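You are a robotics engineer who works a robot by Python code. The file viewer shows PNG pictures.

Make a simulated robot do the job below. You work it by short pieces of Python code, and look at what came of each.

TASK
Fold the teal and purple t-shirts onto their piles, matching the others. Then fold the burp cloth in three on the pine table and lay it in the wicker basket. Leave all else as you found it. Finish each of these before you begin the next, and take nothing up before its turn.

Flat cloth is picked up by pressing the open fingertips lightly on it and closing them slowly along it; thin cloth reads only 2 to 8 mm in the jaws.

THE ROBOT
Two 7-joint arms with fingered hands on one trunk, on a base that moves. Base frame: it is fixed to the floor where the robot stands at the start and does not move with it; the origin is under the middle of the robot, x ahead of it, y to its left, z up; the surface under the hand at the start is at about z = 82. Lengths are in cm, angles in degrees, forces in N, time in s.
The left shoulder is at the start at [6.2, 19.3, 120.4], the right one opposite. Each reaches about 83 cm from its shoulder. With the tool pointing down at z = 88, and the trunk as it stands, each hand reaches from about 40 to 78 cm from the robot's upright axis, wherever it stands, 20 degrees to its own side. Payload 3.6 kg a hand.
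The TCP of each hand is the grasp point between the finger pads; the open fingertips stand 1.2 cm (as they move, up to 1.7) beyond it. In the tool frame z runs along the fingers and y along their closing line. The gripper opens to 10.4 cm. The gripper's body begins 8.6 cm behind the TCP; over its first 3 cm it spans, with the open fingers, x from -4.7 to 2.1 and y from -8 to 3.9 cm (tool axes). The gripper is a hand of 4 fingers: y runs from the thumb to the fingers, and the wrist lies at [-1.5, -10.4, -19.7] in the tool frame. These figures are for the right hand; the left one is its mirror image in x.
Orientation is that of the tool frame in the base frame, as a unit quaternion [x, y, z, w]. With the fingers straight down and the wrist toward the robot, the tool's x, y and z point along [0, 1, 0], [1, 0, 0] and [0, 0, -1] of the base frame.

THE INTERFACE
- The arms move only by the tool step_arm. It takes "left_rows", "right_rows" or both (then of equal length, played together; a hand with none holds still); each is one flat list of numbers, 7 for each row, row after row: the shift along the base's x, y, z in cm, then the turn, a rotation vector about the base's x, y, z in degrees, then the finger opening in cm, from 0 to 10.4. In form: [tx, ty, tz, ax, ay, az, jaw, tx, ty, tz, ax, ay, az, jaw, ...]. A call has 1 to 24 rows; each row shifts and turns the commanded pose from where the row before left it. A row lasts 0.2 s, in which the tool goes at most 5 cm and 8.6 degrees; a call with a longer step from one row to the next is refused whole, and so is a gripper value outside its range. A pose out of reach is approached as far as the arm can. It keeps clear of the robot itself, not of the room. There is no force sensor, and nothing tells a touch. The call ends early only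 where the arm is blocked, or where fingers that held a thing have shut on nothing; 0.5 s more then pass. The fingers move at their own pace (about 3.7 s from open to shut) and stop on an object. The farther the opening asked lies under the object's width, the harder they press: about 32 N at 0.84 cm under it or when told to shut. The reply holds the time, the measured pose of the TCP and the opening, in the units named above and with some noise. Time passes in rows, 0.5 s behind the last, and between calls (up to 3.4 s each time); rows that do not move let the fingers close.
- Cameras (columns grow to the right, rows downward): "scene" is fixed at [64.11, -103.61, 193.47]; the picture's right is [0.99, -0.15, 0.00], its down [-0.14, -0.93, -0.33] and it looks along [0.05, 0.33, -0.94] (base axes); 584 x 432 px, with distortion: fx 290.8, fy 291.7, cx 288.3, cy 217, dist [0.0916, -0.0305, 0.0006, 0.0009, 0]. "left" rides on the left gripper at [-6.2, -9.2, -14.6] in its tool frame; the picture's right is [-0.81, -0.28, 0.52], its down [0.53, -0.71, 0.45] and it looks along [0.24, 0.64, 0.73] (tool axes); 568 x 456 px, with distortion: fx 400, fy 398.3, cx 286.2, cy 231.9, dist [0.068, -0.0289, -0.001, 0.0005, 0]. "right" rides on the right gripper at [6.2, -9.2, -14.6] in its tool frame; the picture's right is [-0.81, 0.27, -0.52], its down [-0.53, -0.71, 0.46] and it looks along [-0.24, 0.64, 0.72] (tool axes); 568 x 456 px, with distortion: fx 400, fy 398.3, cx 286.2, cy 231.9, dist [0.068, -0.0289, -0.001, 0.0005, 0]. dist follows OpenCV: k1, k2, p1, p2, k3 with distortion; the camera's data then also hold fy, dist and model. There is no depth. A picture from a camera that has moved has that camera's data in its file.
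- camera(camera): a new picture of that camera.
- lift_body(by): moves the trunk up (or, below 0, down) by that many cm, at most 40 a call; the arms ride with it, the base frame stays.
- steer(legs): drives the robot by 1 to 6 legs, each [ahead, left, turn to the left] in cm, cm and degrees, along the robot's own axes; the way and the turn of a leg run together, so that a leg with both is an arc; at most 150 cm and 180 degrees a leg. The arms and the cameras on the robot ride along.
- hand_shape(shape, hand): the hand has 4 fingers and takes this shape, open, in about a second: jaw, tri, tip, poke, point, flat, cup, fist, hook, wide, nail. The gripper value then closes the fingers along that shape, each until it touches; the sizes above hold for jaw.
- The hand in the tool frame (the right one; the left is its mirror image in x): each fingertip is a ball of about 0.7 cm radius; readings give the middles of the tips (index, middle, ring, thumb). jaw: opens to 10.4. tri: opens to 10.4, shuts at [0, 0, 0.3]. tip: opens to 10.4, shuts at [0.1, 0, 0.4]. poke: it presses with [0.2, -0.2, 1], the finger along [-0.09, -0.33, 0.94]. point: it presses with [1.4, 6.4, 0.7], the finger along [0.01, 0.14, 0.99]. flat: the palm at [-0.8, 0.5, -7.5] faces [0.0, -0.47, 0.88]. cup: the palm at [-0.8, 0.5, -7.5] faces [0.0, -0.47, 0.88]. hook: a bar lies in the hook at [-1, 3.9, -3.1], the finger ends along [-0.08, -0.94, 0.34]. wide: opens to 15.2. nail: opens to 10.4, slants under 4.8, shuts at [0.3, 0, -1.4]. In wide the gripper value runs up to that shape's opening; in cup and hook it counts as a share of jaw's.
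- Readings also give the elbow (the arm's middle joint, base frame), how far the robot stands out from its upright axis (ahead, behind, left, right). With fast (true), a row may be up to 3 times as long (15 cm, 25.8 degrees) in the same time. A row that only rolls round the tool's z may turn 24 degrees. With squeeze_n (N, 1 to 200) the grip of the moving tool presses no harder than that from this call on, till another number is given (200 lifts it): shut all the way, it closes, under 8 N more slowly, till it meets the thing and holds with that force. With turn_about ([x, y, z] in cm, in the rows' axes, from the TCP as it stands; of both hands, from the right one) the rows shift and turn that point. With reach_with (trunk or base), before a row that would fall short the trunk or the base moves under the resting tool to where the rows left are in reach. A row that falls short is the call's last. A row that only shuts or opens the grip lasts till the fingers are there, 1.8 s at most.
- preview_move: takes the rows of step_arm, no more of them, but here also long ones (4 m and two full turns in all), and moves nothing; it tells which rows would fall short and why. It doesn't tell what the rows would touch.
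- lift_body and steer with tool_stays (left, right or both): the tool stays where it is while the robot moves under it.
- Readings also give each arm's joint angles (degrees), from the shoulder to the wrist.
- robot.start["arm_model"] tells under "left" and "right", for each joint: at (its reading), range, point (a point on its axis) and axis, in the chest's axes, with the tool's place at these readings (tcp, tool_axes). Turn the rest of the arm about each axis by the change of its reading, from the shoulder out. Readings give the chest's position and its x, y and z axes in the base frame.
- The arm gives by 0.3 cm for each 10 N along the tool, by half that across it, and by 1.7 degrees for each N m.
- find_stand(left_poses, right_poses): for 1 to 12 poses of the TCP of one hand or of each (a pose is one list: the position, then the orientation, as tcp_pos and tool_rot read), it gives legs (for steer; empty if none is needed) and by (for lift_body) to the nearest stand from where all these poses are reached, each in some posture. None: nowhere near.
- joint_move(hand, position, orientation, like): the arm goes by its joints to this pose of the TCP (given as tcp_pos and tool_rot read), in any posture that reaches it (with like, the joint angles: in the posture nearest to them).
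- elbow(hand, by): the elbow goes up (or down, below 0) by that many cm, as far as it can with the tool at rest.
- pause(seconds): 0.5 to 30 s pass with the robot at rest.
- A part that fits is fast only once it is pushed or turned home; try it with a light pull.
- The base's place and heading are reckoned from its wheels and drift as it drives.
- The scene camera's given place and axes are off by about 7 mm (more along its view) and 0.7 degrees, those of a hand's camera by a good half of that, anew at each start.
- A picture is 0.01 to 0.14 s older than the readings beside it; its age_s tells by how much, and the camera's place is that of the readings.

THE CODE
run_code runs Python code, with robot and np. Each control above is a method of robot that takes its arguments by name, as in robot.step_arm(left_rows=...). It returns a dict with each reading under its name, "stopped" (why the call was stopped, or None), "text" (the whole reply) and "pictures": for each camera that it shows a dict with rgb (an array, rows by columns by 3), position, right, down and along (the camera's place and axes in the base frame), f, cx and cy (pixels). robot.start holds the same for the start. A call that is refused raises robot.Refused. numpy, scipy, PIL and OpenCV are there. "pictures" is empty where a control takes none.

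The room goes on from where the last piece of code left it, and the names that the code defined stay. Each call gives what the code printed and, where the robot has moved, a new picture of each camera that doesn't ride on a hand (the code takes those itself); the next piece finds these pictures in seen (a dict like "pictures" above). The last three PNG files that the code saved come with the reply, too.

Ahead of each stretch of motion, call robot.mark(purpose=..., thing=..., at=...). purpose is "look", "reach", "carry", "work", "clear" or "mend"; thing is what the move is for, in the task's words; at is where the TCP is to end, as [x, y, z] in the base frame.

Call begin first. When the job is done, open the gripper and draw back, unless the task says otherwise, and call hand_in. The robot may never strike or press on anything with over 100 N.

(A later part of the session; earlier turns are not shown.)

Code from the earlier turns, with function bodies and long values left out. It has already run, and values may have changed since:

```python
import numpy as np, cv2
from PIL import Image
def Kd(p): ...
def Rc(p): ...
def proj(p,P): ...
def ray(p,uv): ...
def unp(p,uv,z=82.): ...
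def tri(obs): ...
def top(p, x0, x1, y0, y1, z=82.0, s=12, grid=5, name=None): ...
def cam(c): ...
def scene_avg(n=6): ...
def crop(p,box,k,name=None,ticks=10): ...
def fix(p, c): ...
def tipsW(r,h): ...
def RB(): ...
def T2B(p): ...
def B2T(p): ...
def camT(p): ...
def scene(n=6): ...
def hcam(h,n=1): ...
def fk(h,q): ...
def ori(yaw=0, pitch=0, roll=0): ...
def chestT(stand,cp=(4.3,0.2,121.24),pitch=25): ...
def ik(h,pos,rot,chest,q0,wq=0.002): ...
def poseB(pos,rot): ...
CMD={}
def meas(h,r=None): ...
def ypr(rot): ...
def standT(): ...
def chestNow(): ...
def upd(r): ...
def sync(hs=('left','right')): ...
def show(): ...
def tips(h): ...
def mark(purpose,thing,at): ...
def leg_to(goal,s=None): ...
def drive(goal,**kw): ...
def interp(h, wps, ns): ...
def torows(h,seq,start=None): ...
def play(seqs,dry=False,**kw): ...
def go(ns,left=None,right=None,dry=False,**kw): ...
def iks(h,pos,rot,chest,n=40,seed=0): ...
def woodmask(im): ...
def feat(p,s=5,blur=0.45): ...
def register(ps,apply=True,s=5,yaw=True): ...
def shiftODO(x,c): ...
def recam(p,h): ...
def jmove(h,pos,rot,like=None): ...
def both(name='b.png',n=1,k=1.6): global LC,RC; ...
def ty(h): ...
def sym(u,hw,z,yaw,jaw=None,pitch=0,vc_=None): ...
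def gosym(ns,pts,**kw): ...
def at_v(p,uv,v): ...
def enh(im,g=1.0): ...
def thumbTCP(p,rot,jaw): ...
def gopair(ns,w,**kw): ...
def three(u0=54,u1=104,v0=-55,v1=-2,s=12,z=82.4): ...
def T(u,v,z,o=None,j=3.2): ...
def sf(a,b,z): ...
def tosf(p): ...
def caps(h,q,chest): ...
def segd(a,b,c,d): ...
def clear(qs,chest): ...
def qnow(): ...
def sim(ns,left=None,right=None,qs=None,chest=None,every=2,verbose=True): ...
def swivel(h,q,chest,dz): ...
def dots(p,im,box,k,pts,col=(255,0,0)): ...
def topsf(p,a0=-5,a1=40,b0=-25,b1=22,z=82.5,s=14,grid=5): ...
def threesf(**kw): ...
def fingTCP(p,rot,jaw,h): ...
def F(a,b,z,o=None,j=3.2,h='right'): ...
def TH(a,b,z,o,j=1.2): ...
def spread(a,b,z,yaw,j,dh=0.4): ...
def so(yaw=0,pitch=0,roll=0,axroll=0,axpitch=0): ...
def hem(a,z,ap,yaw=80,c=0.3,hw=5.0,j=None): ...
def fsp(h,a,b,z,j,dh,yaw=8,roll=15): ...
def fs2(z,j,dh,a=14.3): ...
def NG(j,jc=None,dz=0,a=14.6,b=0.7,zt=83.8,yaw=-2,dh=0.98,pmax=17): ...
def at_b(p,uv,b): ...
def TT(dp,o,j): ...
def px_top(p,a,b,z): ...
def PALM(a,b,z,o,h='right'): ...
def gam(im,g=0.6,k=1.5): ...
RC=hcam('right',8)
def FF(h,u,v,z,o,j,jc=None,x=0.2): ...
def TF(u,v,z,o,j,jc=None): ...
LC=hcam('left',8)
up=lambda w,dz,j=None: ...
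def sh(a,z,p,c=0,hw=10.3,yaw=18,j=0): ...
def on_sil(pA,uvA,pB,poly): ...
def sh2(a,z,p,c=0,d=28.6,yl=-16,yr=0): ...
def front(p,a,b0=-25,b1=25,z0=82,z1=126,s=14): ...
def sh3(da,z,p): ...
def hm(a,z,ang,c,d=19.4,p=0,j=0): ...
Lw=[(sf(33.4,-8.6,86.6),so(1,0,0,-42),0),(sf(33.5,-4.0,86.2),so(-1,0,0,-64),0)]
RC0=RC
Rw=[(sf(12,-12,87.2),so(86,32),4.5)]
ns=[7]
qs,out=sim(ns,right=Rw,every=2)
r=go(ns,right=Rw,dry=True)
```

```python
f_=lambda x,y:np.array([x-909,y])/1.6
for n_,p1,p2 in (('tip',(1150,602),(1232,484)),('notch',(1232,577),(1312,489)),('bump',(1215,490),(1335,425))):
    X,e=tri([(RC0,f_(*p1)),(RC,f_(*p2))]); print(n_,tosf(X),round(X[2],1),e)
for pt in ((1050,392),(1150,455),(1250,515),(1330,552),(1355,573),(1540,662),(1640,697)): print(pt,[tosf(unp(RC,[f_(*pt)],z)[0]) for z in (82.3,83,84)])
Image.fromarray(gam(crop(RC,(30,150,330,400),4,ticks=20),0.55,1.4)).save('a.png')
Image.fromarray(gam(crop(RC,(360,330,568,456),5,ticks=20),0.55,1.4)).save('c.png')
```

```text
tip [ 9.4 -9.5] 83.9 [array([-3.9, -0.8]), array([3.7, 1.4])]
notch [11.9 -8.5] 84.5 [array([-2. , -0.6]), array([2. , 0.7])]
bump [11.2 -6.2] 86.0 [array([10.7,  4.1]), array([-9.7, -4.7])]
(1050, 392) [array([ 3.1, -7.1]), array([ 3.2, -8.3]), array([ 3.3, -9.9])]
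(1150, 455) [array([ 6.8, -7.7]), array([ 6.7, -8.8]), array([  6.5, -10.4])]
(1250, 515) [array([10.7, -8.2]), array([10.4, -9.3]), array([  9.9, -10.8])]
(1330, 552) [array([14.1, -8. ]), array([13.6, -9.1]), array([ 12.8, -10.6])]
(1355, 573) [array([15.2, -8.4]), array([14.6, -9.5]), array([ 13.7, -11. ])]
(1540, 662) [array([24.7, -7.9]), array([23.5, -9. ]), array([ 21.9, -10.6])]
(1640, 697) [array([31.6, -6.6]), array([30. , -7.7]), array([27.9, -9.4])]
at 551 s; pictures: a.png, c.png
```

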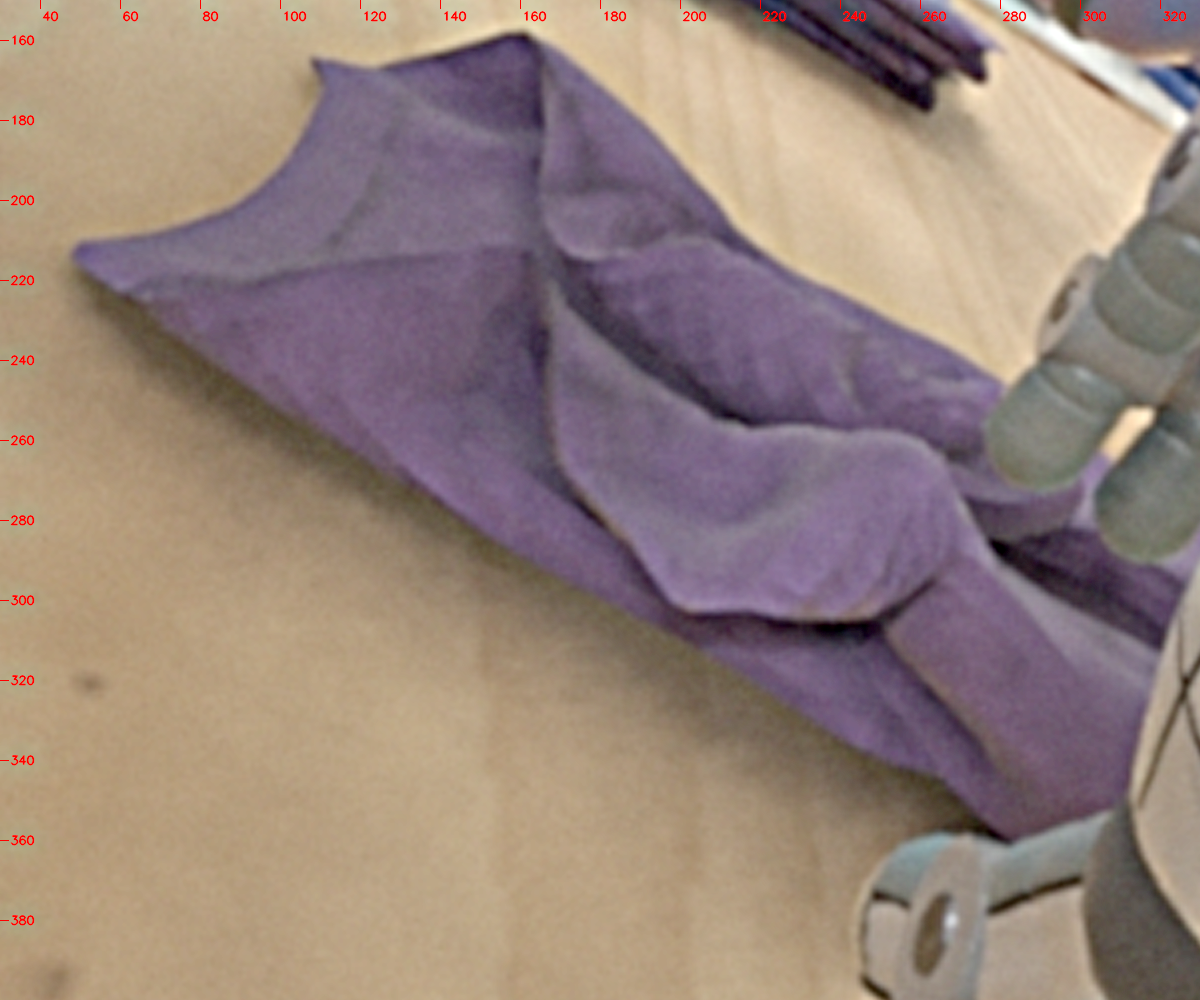

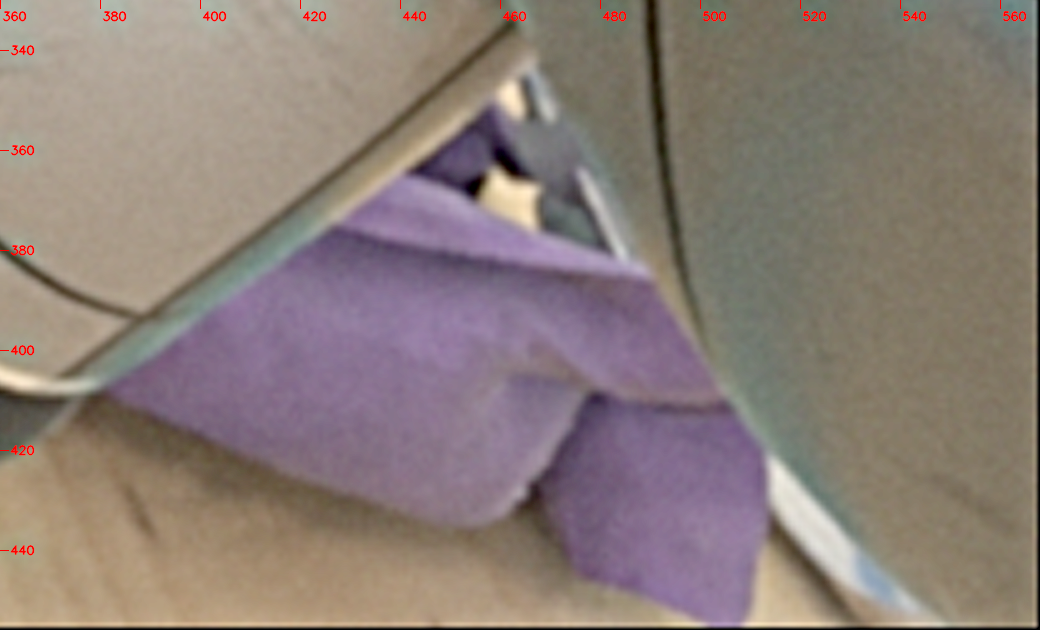

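```python
oR=so(84,28)
Rw=[(sf(18,-13,87),so(85,30),2.0),(sf(24,-11.3,85.5),oR,0.6),(sf(24,-6.6,85.3),oR,0.6),(sf(24,-6.0,85.1),oR,0.6),(sf(24,-5.5,84.7),oR,0.6)]
Lw=[(None,),(None,),(sf(33.5,-4.6,86.1),None,0),(sf(33.5,-4.4,86.1),None,3.4),(sf(33.7,-1.0,88.8),so(-1,0,0,-52),3.4)]
ns=[4,5,6,7,4]
qs,out=sim(ns,Lw,Rw,every=2); r=go(ns,Lw,Rw,dry=True)
if max(o_[4] for o_ in out)<0.3 and min(o_[1] for o_ in out)>1 and 'every row' in r['text']:
    mark('work','purple t-shirt',Rw[-1][0])
    go(ns,Lw,Rw); both('b.png',3); Image.fromarray(gam(np.array(Image.open('b.png')),0.65,1.2)).save('b.png')
    S=scene(6); Image.fromarray(np.hstack([gam(topsf(p,a0=-2,a1=42,b0=-18,b1=14,s=18,z=83,grid=2),0.6,1.3) for p in (S,LC,RC)])).save('a.png')
```

```text
1:13.5 thumb-fing e0.0 low85palm | 3:11.2 thumb-fing e0.0 low85palm | 5:8.4 thumb-fing e0.0 low85palm | 7:5.9 thumb-fing e0.0 low85palm | 9:4.8 thumb-fing e0.0 low85palm | 11:3.4 thumb-fing e0.0 low85palm | 13:2.3 thumb-fing e0.0 low85palm | 15:2.0 thumb-fing e0.0 low85palm | 17:1.9 thumb-fing e0.0 low85palm | 19:1.9 thumb-fing e0.0 low85palm | 21:1.9 thumb-fing e0.0 low85palm | 23:2.4 thumb-fing e0.0 low87palm | 25:3.9 thumb-fing e0.0 low88palm
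{'left': [87, 36, -82, 73, 102, -17, 29], 'right': [80, 33, -74, 72, 131, -44, -83]}
left rows 26 max step 1.5 3.0
right rows 26 max step 1.68 0.6
every row is in reach
left fingertips at the last pose, as now bent (base frame): [[79.8, -55.5, 89.1], [80.3, -54.4, 87.8], [80.6, -53.1, 86.6], [78.8, -54.4, 88.9]]
right fingertips at the last pose, as now bent (base frame): [[69.6, -51.4, 85.7], [71.0, -52.3, 85.7], [72.4, -53.3, 86.1], [67.3, -56.2, 83.0]]
left [ 91.19 -28.99  88.73] [-10.1   0.7 -52.4] jaw 3.34 err [-0.11  0.   -0.07] q [86, 36, -82, 73, 104, -17, 27] elb [ 62.   7. 108.]
right [ 80.92 -31.88  84.68] [75.2 28.1  0. ] jaw 0.55 err [-0.09 -0.   -0.02] q [79, 33, -73, 72, 131, -45, -83] elb [ 52. -62. 105.]
stand [ 28.1 -23.9  -7.7] chest [ 32.3 -24.5 121.2] t 557.8
at 558 s; pictures: scene, b.png, a.png
```

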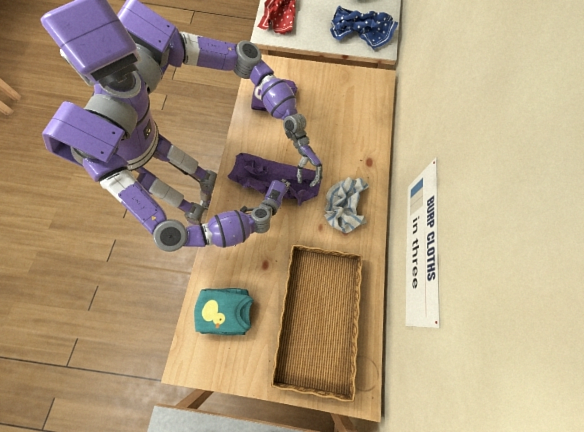

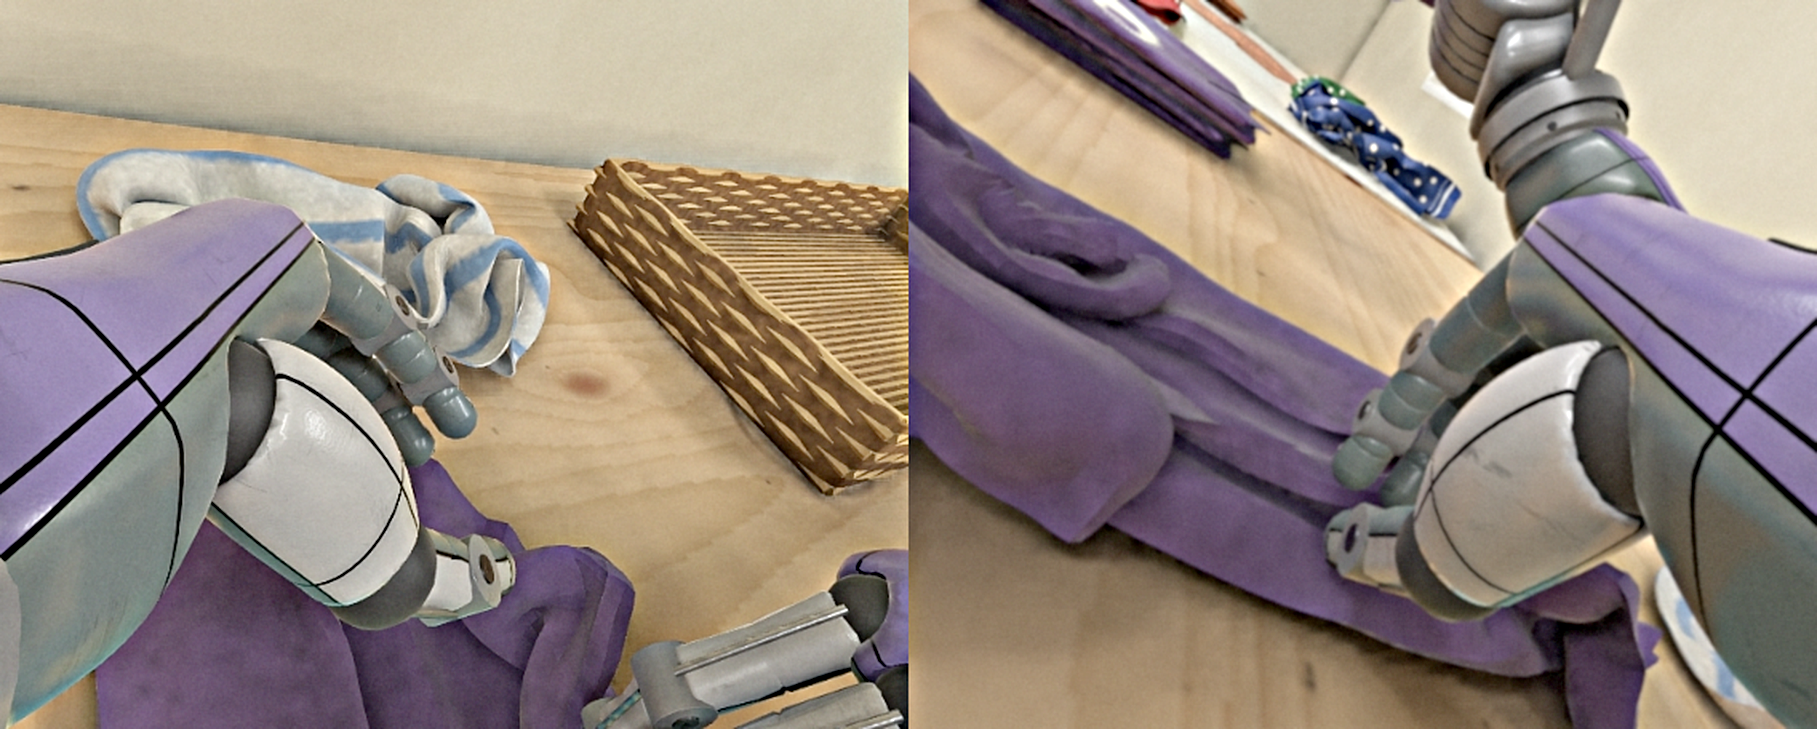

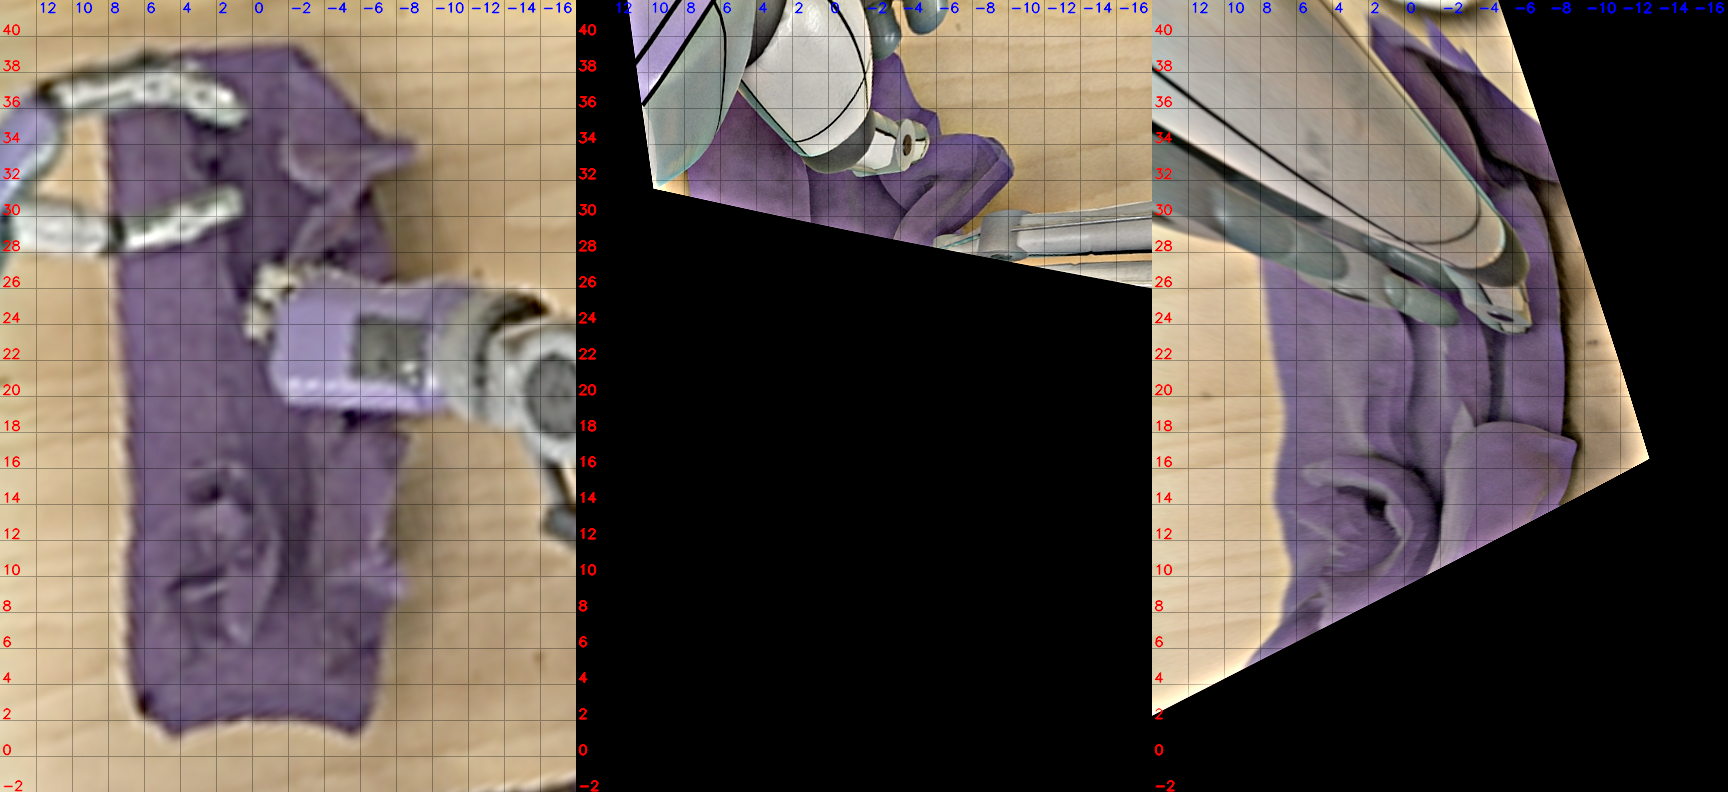

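```python
Lw=[(sf(32.5,-1.5,90.0),so(-50,4,0,-10),3.4)]
ns=[9]
qs,out=sim(ns,left=Lw,every=2); r=go(ns,left=Lw,dry=True)
if max(o_[4] for o_ in out)<0.3 and min(o_[1] for o_ in out)>0.8 and 'every row' in r['text']:
    mark('reach','purple t-shirt',sf(34,-6,84))
    LC0=LC
    go(ns,left=Lw); both('b.png',3); Image.fromarray(gam(np.array(Image.open('b.png')),0.65,1.2)).save('b.png')
    S=scene(8); Image.fromarray(np.hstack([gam(topsf(p,a0=22,a1=44,b0=-14,b1=10,s=25,z=83.5,grid=2),0.6,1.3) for p in (S,LC0,LC)])).save('a.png')
```

```text
0:3.9 thumb-fing e0.0 low90palm | 2:3.9 thumb-fing e0.0 low92palm | 4:3.8 thumb-fing e0.0 low93palm | 6:3.8 thumb-fing e0.0 low94palm | 8:3.8 thumb-fing e0.0 low95palm
{'left': [96, 31, -83, 73, 96, -36, -19], 'right': [79, 33, -73, 72, 131, -45, -83]}
left rows 9 max step 0.2 7.0
every row is in reach
left fingertips at the last pose, as now bent (base frame): [[78.0, -56.8, 90.1], [79.7, -56.4, 89.9], [81.3, -56.0, 90.1], [77.5, -52.1, 89.2]]
left [ 90.04 -29.29  89.97] [-58.5  11.7  -6.6] jaw 3.34 err [ 0.   -0.   -0.03] q [95, 31, -81, 72, 95, -37, -20] elb [ 65.   4. 111.]
right [ 80.92 -31.88  84.71] [75.2 28.1  0. ] jaw 0.55 err [-0.09 -0.    0.01] q [79, 33, -73, 72, 131, -45, -83] elb [ 52. -62. 105.]
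stand [ 28.1 -23.9  -7.7] chest [ 32.3 -24.5 121.2] t 560.1
at 560 s; pictures: scene, b.png, a.png
```

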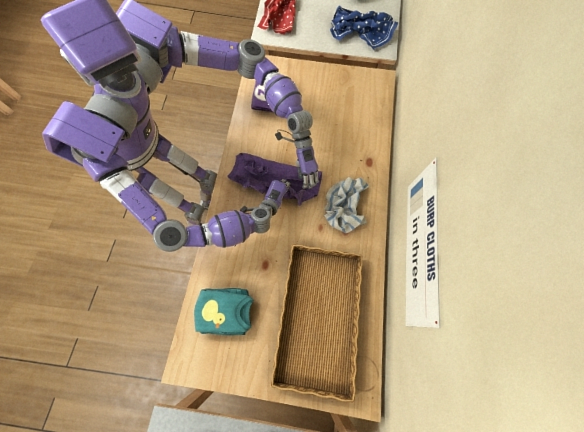

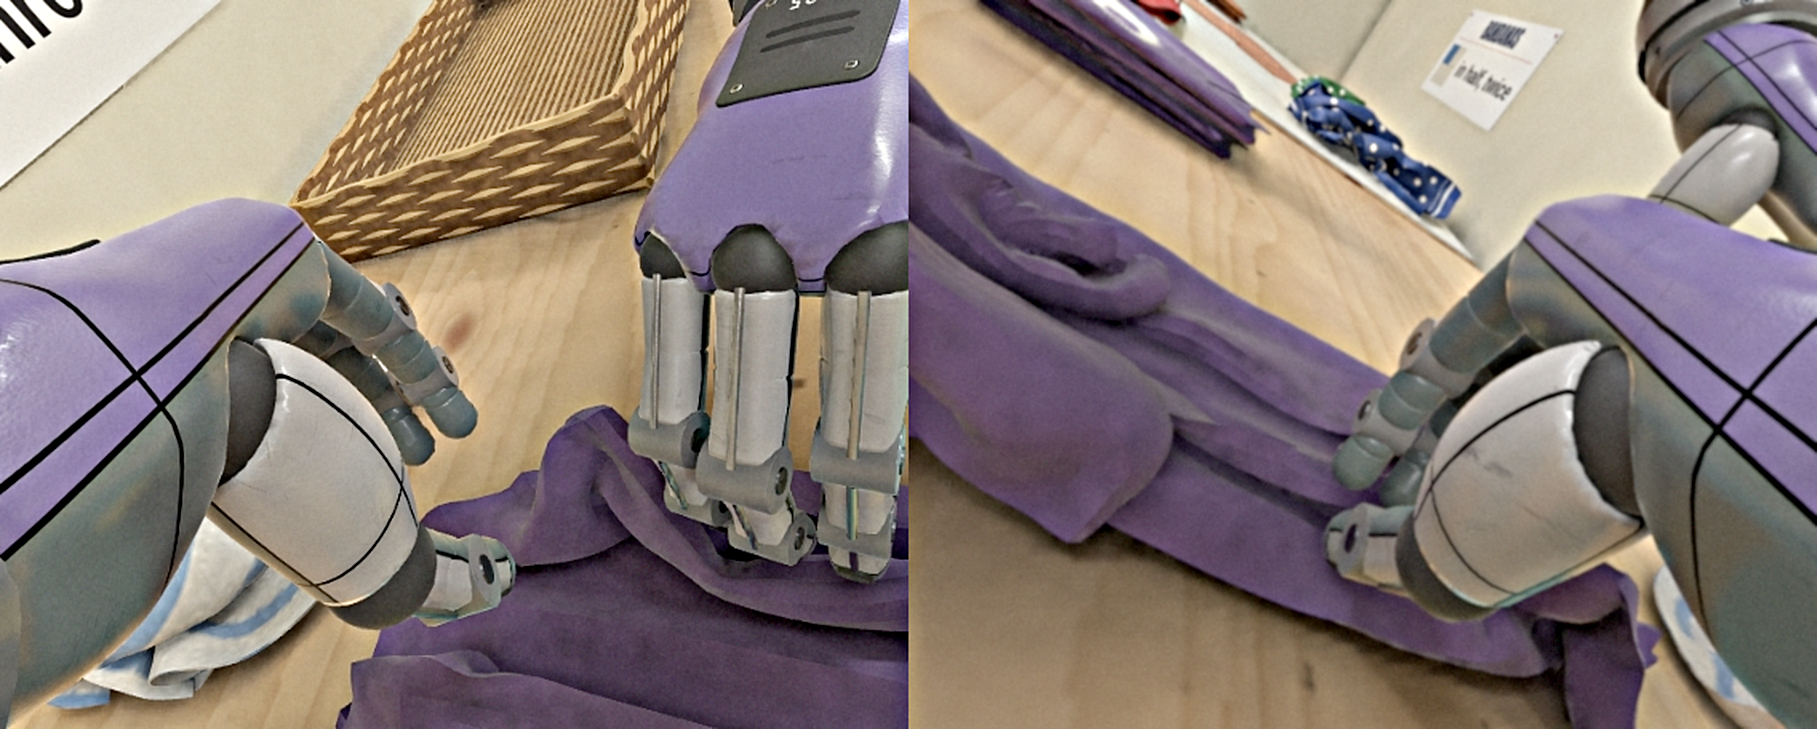

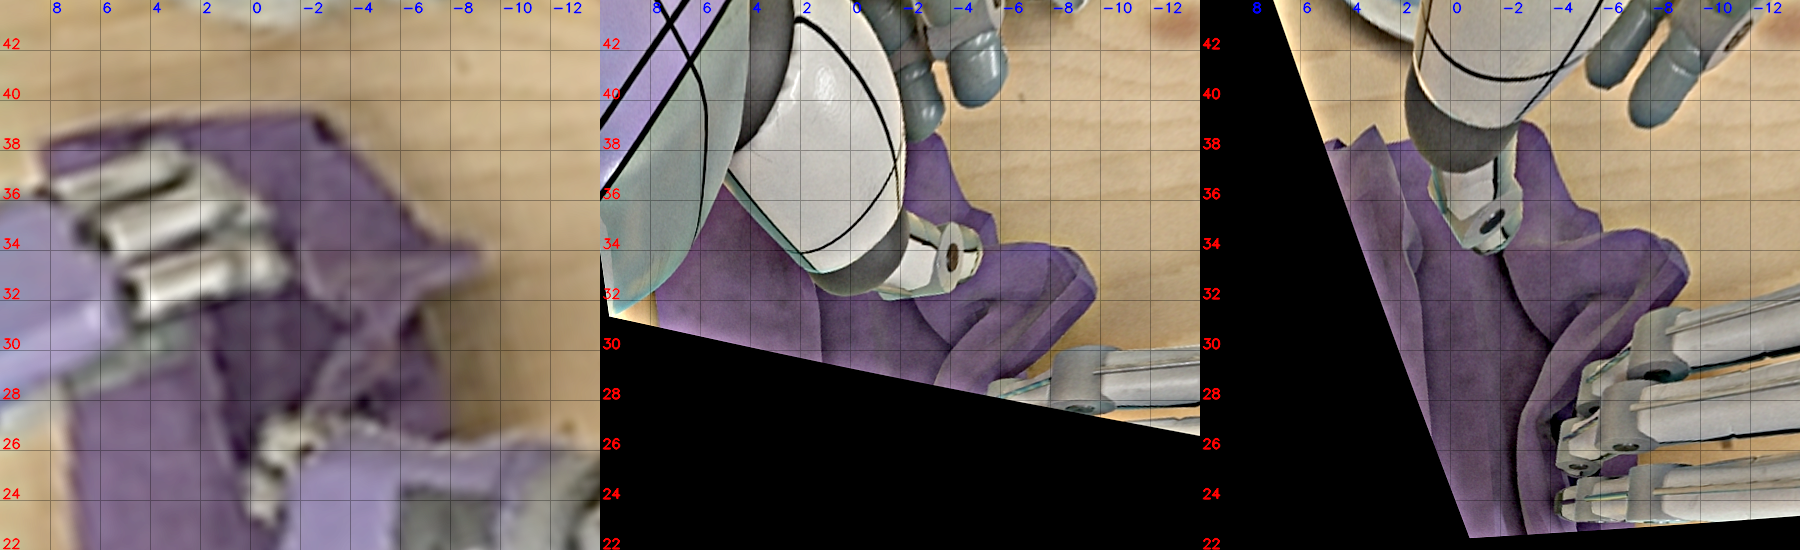

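```python
g_=lambda x,y:np.array([x,y])/1.6
for n_,p1,p2 in (('corner',(507,522),(535,472)),('corner2',(485,517),(508,490)),('ear',(598,548),(585,408)),('crease end',(432,461),(418,522)),('notch',(530,672),(628,533))):
    X,e=tri([(LC0,g_(*p1)),(LC,g_(*p2))]); print(n_,tosf(X),round(X[2],1),e)
Image.fromarray(np.hstack([gam(crop(LC,(230,230,450,430),4.3,ticks=20),0.55,1.4),gam(crop(LC0,(230,256,430,456),4.3,ticks=20),0.55,1.4)])).save('a.png')
Image.fromarray(gam(crop(RC,(340,330,500,456),6,ticks=20),0.5,1.4)).save('c.png')
```

```text
corner [38.1 -8.5] 79.0 [array([-0.6,  1.1]), array([-0.7, -1. ])]
corner2 [36.6 -5.6] 82.3 [array([ 0.2, -0.4]), array([0.2, 0.4])]
ear [ 34.7 -10.3] 82.2 [array([-0.1,  0.1]), array([-0.1, -0.1])]
crease end [35.6 -1.3] 87.4 [array([ 0.3, -0.4]), array([0.2, 0.4])]
notch [29.6 -3.5] 85.0 [array([ 0.4, -0.6]), array([0.3, 0.6])]
at 560 s; pictures: a.png, c.png
```

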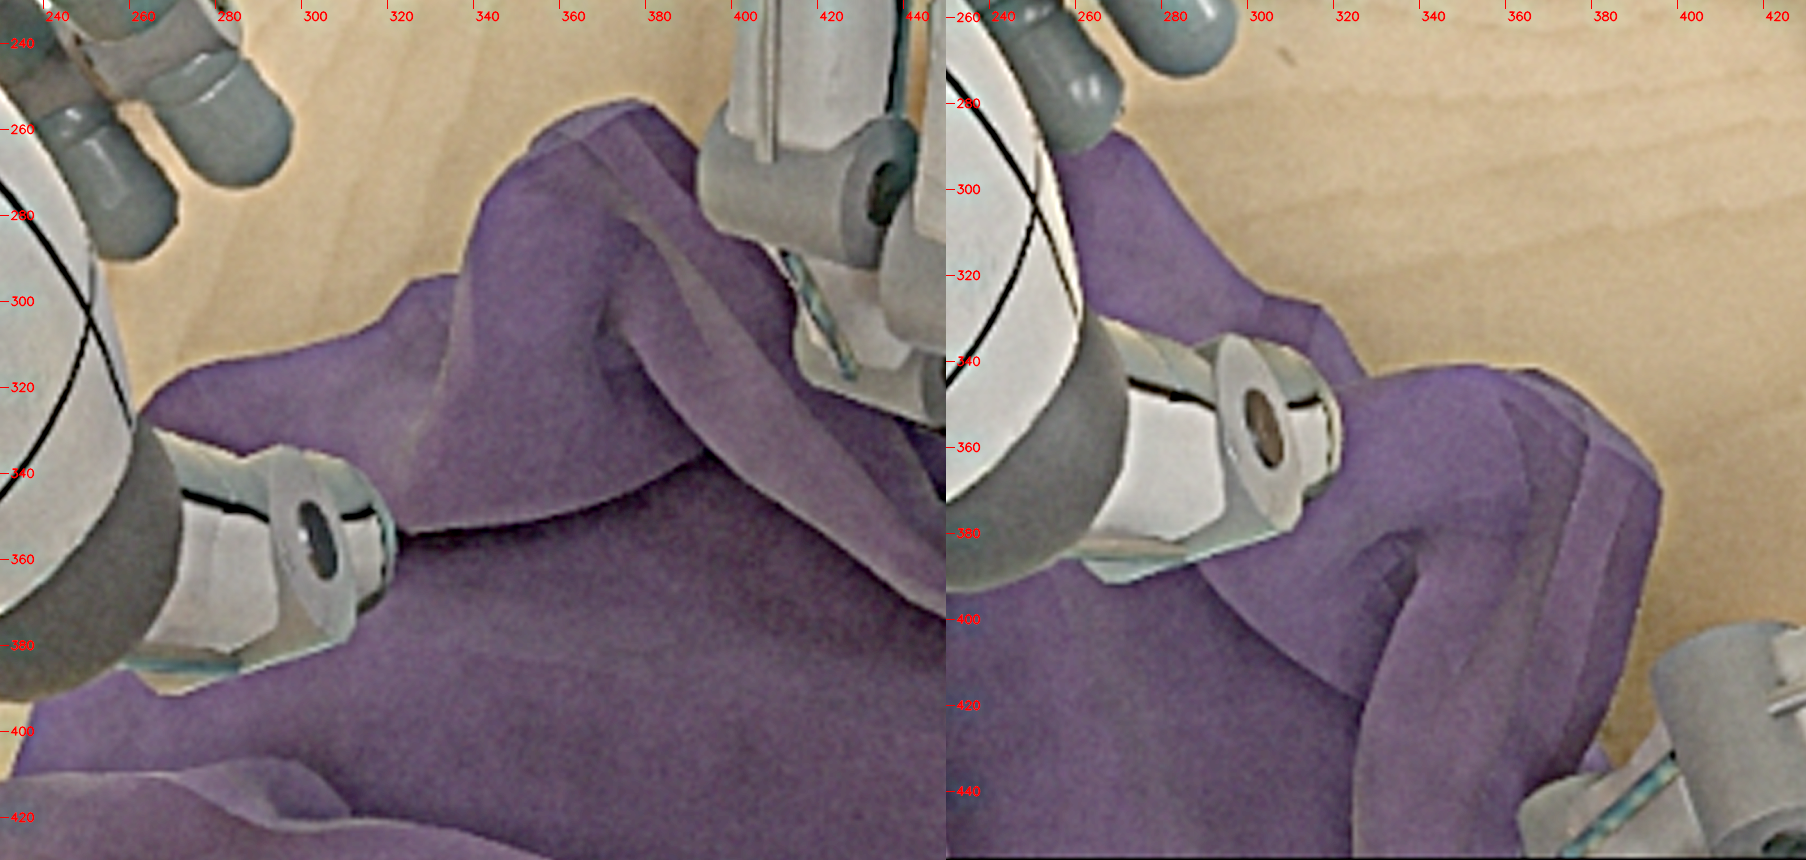

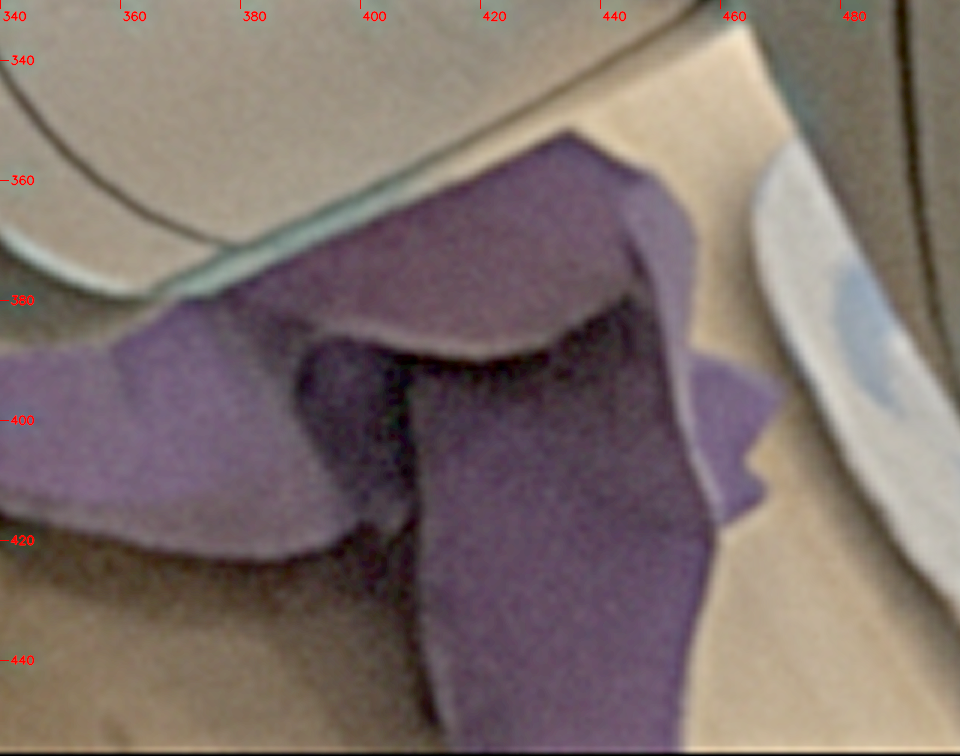

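```python
Rw=[(sf(23.5,-5.8,87.3),so(80,24),0.6),(sf(17,-6.5,87.8),so(50,14),0.6)]
Lw=[(None,),(sf(34,-3,90.0),so(-35,3,0,-6),4.2)]
ns=[3,6]
qs,out=sim(ns,Lw,Rw,every=2); r=go(ns,Lw,Rw,dry=True)
if max(o_[4] for o_ in out)<0.3 and min(o_[1] for o_ in out)>0.8 and 'every row' in r['text']:
    mark('mend','purple t-shirt',Rw[-1][0])
    go(ns,Lw,Rw); both('b.png',3); Image.fromarray(gam(np.array(Image.open('b.png')),0.65,1.2)).save('b.png')
    S=scene(8); Image.fromarray(np.hstack([gam(topsf(p,a0=22,a1=44,b0=-14,b1=10,s=25,z=82.6,grid=2),0.6,1.3) for p in (S,LC,RC)])).save('a.png')
```

```text
0:3.4 thumb-fing e0.0 low90palm | 2:3.5 thumb-fing e0.0 low91palm | 4:4.4 thumb-fing e0.0 low92palm | 6:6.2 cam-fing e0.0 low92palm | 8:5.8 cam-fing e0.0 low93palm
{'left': [99, 27, -87, 74, 71, -39, 17], 'right': [72, 45, -71, 118, 38, -45, 27]}
left rows 9 max step 0.57 2.6
right rows 9 max step 1.62 5.3
every row is in reach
left fingertips at the last pose, as now bent (base frame): [[79.3, -58.7, 89.9], [80.8, -57.9, 89.7], [82.3, -57.1, 90.0], [77.7, -54.2, 89.4]]
right fingertips at the last pose, as now bent (base frame): [[62.6, -50.8, 87.7], [63.3, -52.4, 87.7], [64.0, -53.9, 88.1], [61.0, -52.2, 87.3]]
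left [ 91.25 -30.98  89.99] [-43.7   6.3  -5.3] jaw 4.15 err [-0.02  0.03 -0.01] q [101, 27, -90, 74, 73, -37, 18] elb [ 66.   2. 113.]
right [ 73.92 -31.74  87.85] [40.7 14.1  0.3] jaw 0.55 err [-0.02  0.01  0.05] q [90, 47, -92, 118, 32, -37, 44] elb [ 50. -67. 110.]
stand [ 28.1 -23.9  -7.7] chest [ 32.3 -24.5 121.2] t 562.7
at 563 s; pictures: scene, b.png, a.png
```

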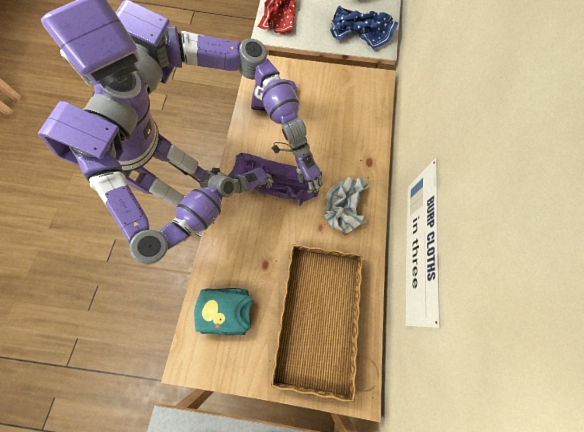

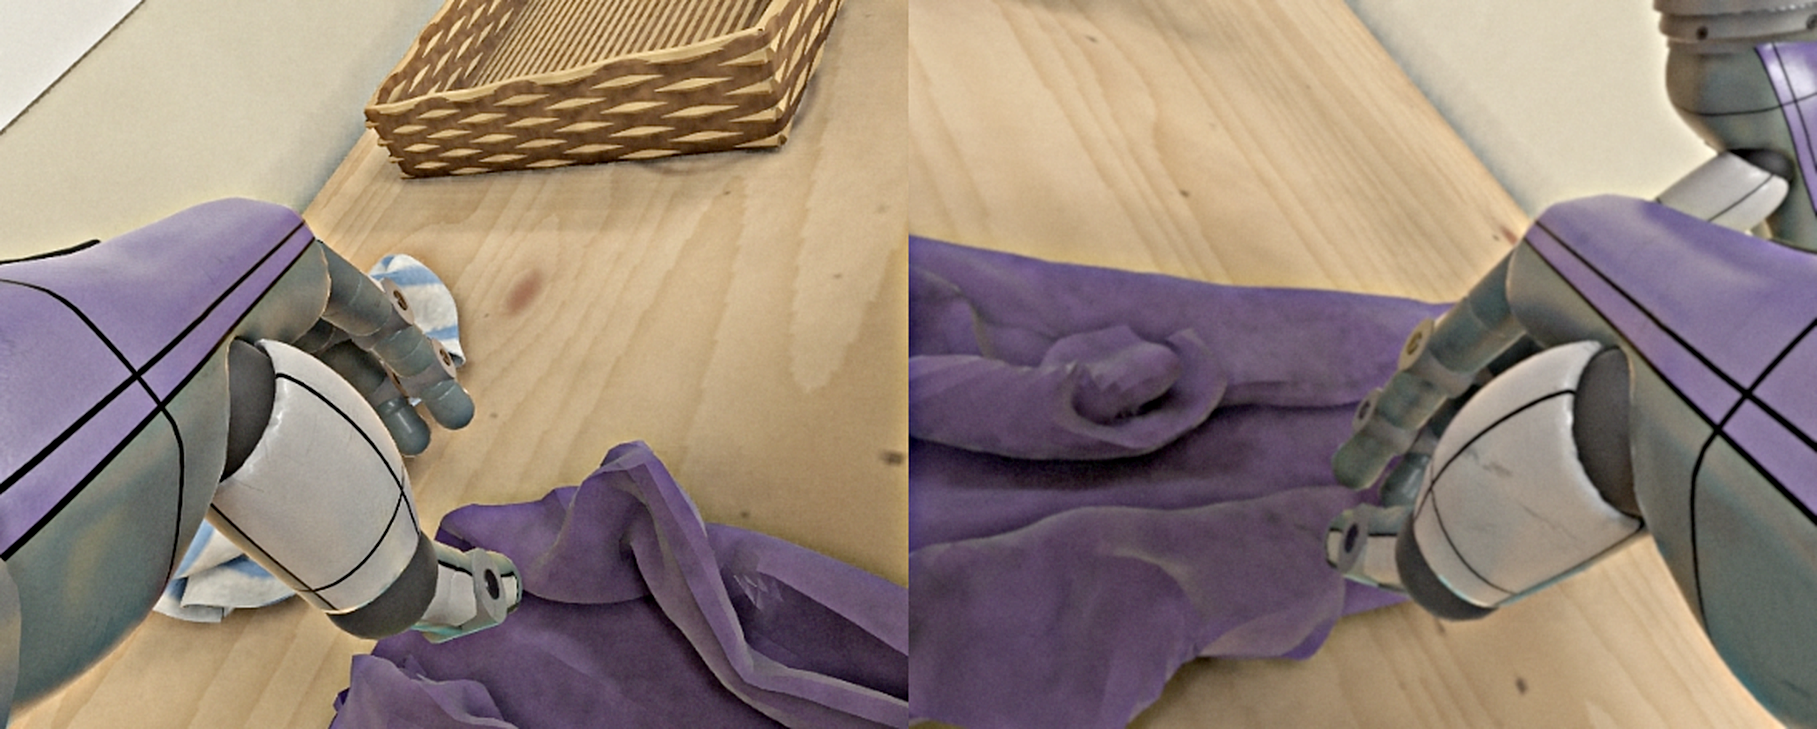

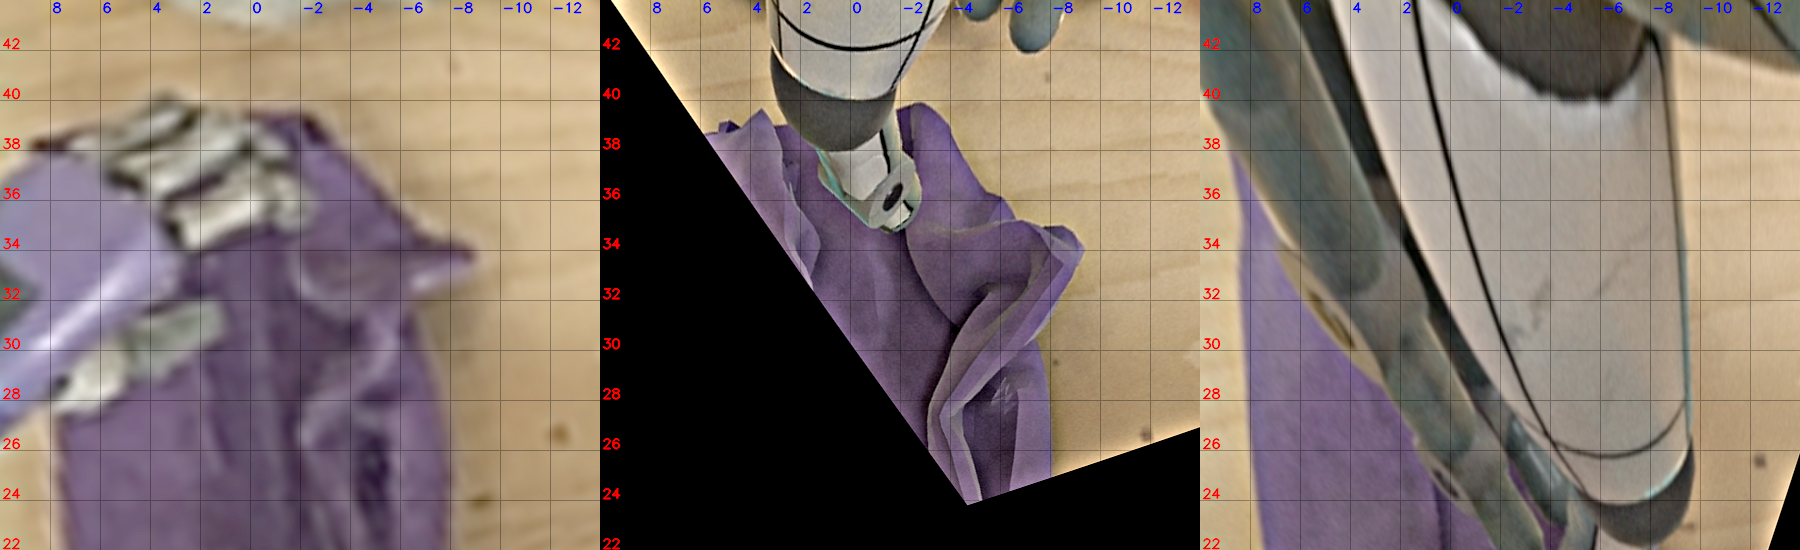

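```python
Rw=[(sf(14.5,-5.8,86.3),so(55,14),0.6),(sf(14.3,-5.7,84.6),so(55,14),0.6)]
Lw=[(sf(33.6,-7,89),so(-12,1,0,-2),4.2),(sf(33.3,-8.2,87.3),so(0),4.2)]
ns=[4,4]
qs,out=sim(ns,Lw,Rw,every=2); r=go(ns,Lw,Rw,dry=True)
if max(o_[4] for o_ in out)<0.3 and min(o_[1] for o_ in out)>0.8 and 'every row' in r['text']:
    mark('reach','purple t-shirt',sf(33.5,-8.2,83.1))
    LC0=LC
    go(ns,Lw,Rw); both('b.png',3); Image.fromarray(gam(np.array(Image.open('b.png')),0.65,1.2)).save('b.png')
    S=scene(8); Image.fromarray(np.hstack([gam(topsf(p,a0=22,a1=44,b0=-14,b1=10,s=25,z=82.6,grid=2),0.6,1.3) for p in (S,LC,RC)])).save('a.png')
    for h_ in CMD: print([np.r_[tosf(t),round(t[2],1)] for t in tips(h_)])
```

```text
1:5.5 cam-fing e0.0 low92palm | 3:6.6 cam-palm e0.0 low91palm | 5:7.2 cam-palm e0.0 low90palm | 7:7.8 thumb-fing e0.0 low90palm
{'left': [100, 10, -92, 70, 42, -65, 70], 'right': [86, 46, -94, 118, 28, -33, 41]}
left rows 8 max step 1.32 5.9
right rows 8 max step 0.99 1.3
every row is in reach
left fingertips at the last pose, as now bent (base frame): [[78.0, -62.4, 86.9], [78.8, -60.9, 86.9], [79.5, -59.4, 87.3], [73.2, -59.3, 87.0]]
right fingertips at the last pose, as now bent (base frame): [[60.5, -48.8, 84.5], [61.3, -50.3, 84.5], [62.1, -51.8, 84.9], [59.0, -50.4, 84.1]]
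left [ 89.7  -36.06  87.29] [-9.3 -0.1 -0.4] jaw 4.16 err [-0.05 -0.03 -0.01] q [101, 10, -94, 70, 44, -63, 72] elb [ 67.  -7. 113.]
right [ 71.37 -30.61  84.6 ] [46.  14.2 -0. ] jaw 0.55 err [-0.03 -0.09  0.  ] q [85, 47, -94, 117, 29, -33, 41] elb [ 49. -67. 109.]
stand [ 28.1 -23.9  -7.7] chest [ 32.3 -24.5 121.3] t 564.6
[array([36.1, -8.9, 86.9]), array([36.1, -7.2, 86.9]), array([36.1, -5.5, 87.3]), array([30.4, -8.2, 87. ])]
[array([14.4, -4.5, 84.4]), array([15.8, -5.5, 84.5]), array([17.3, -6.6, 84.9]), array([13.8, -6.6, 84. ])]
at 565 s; pictures: scene, b.png, a.png
```

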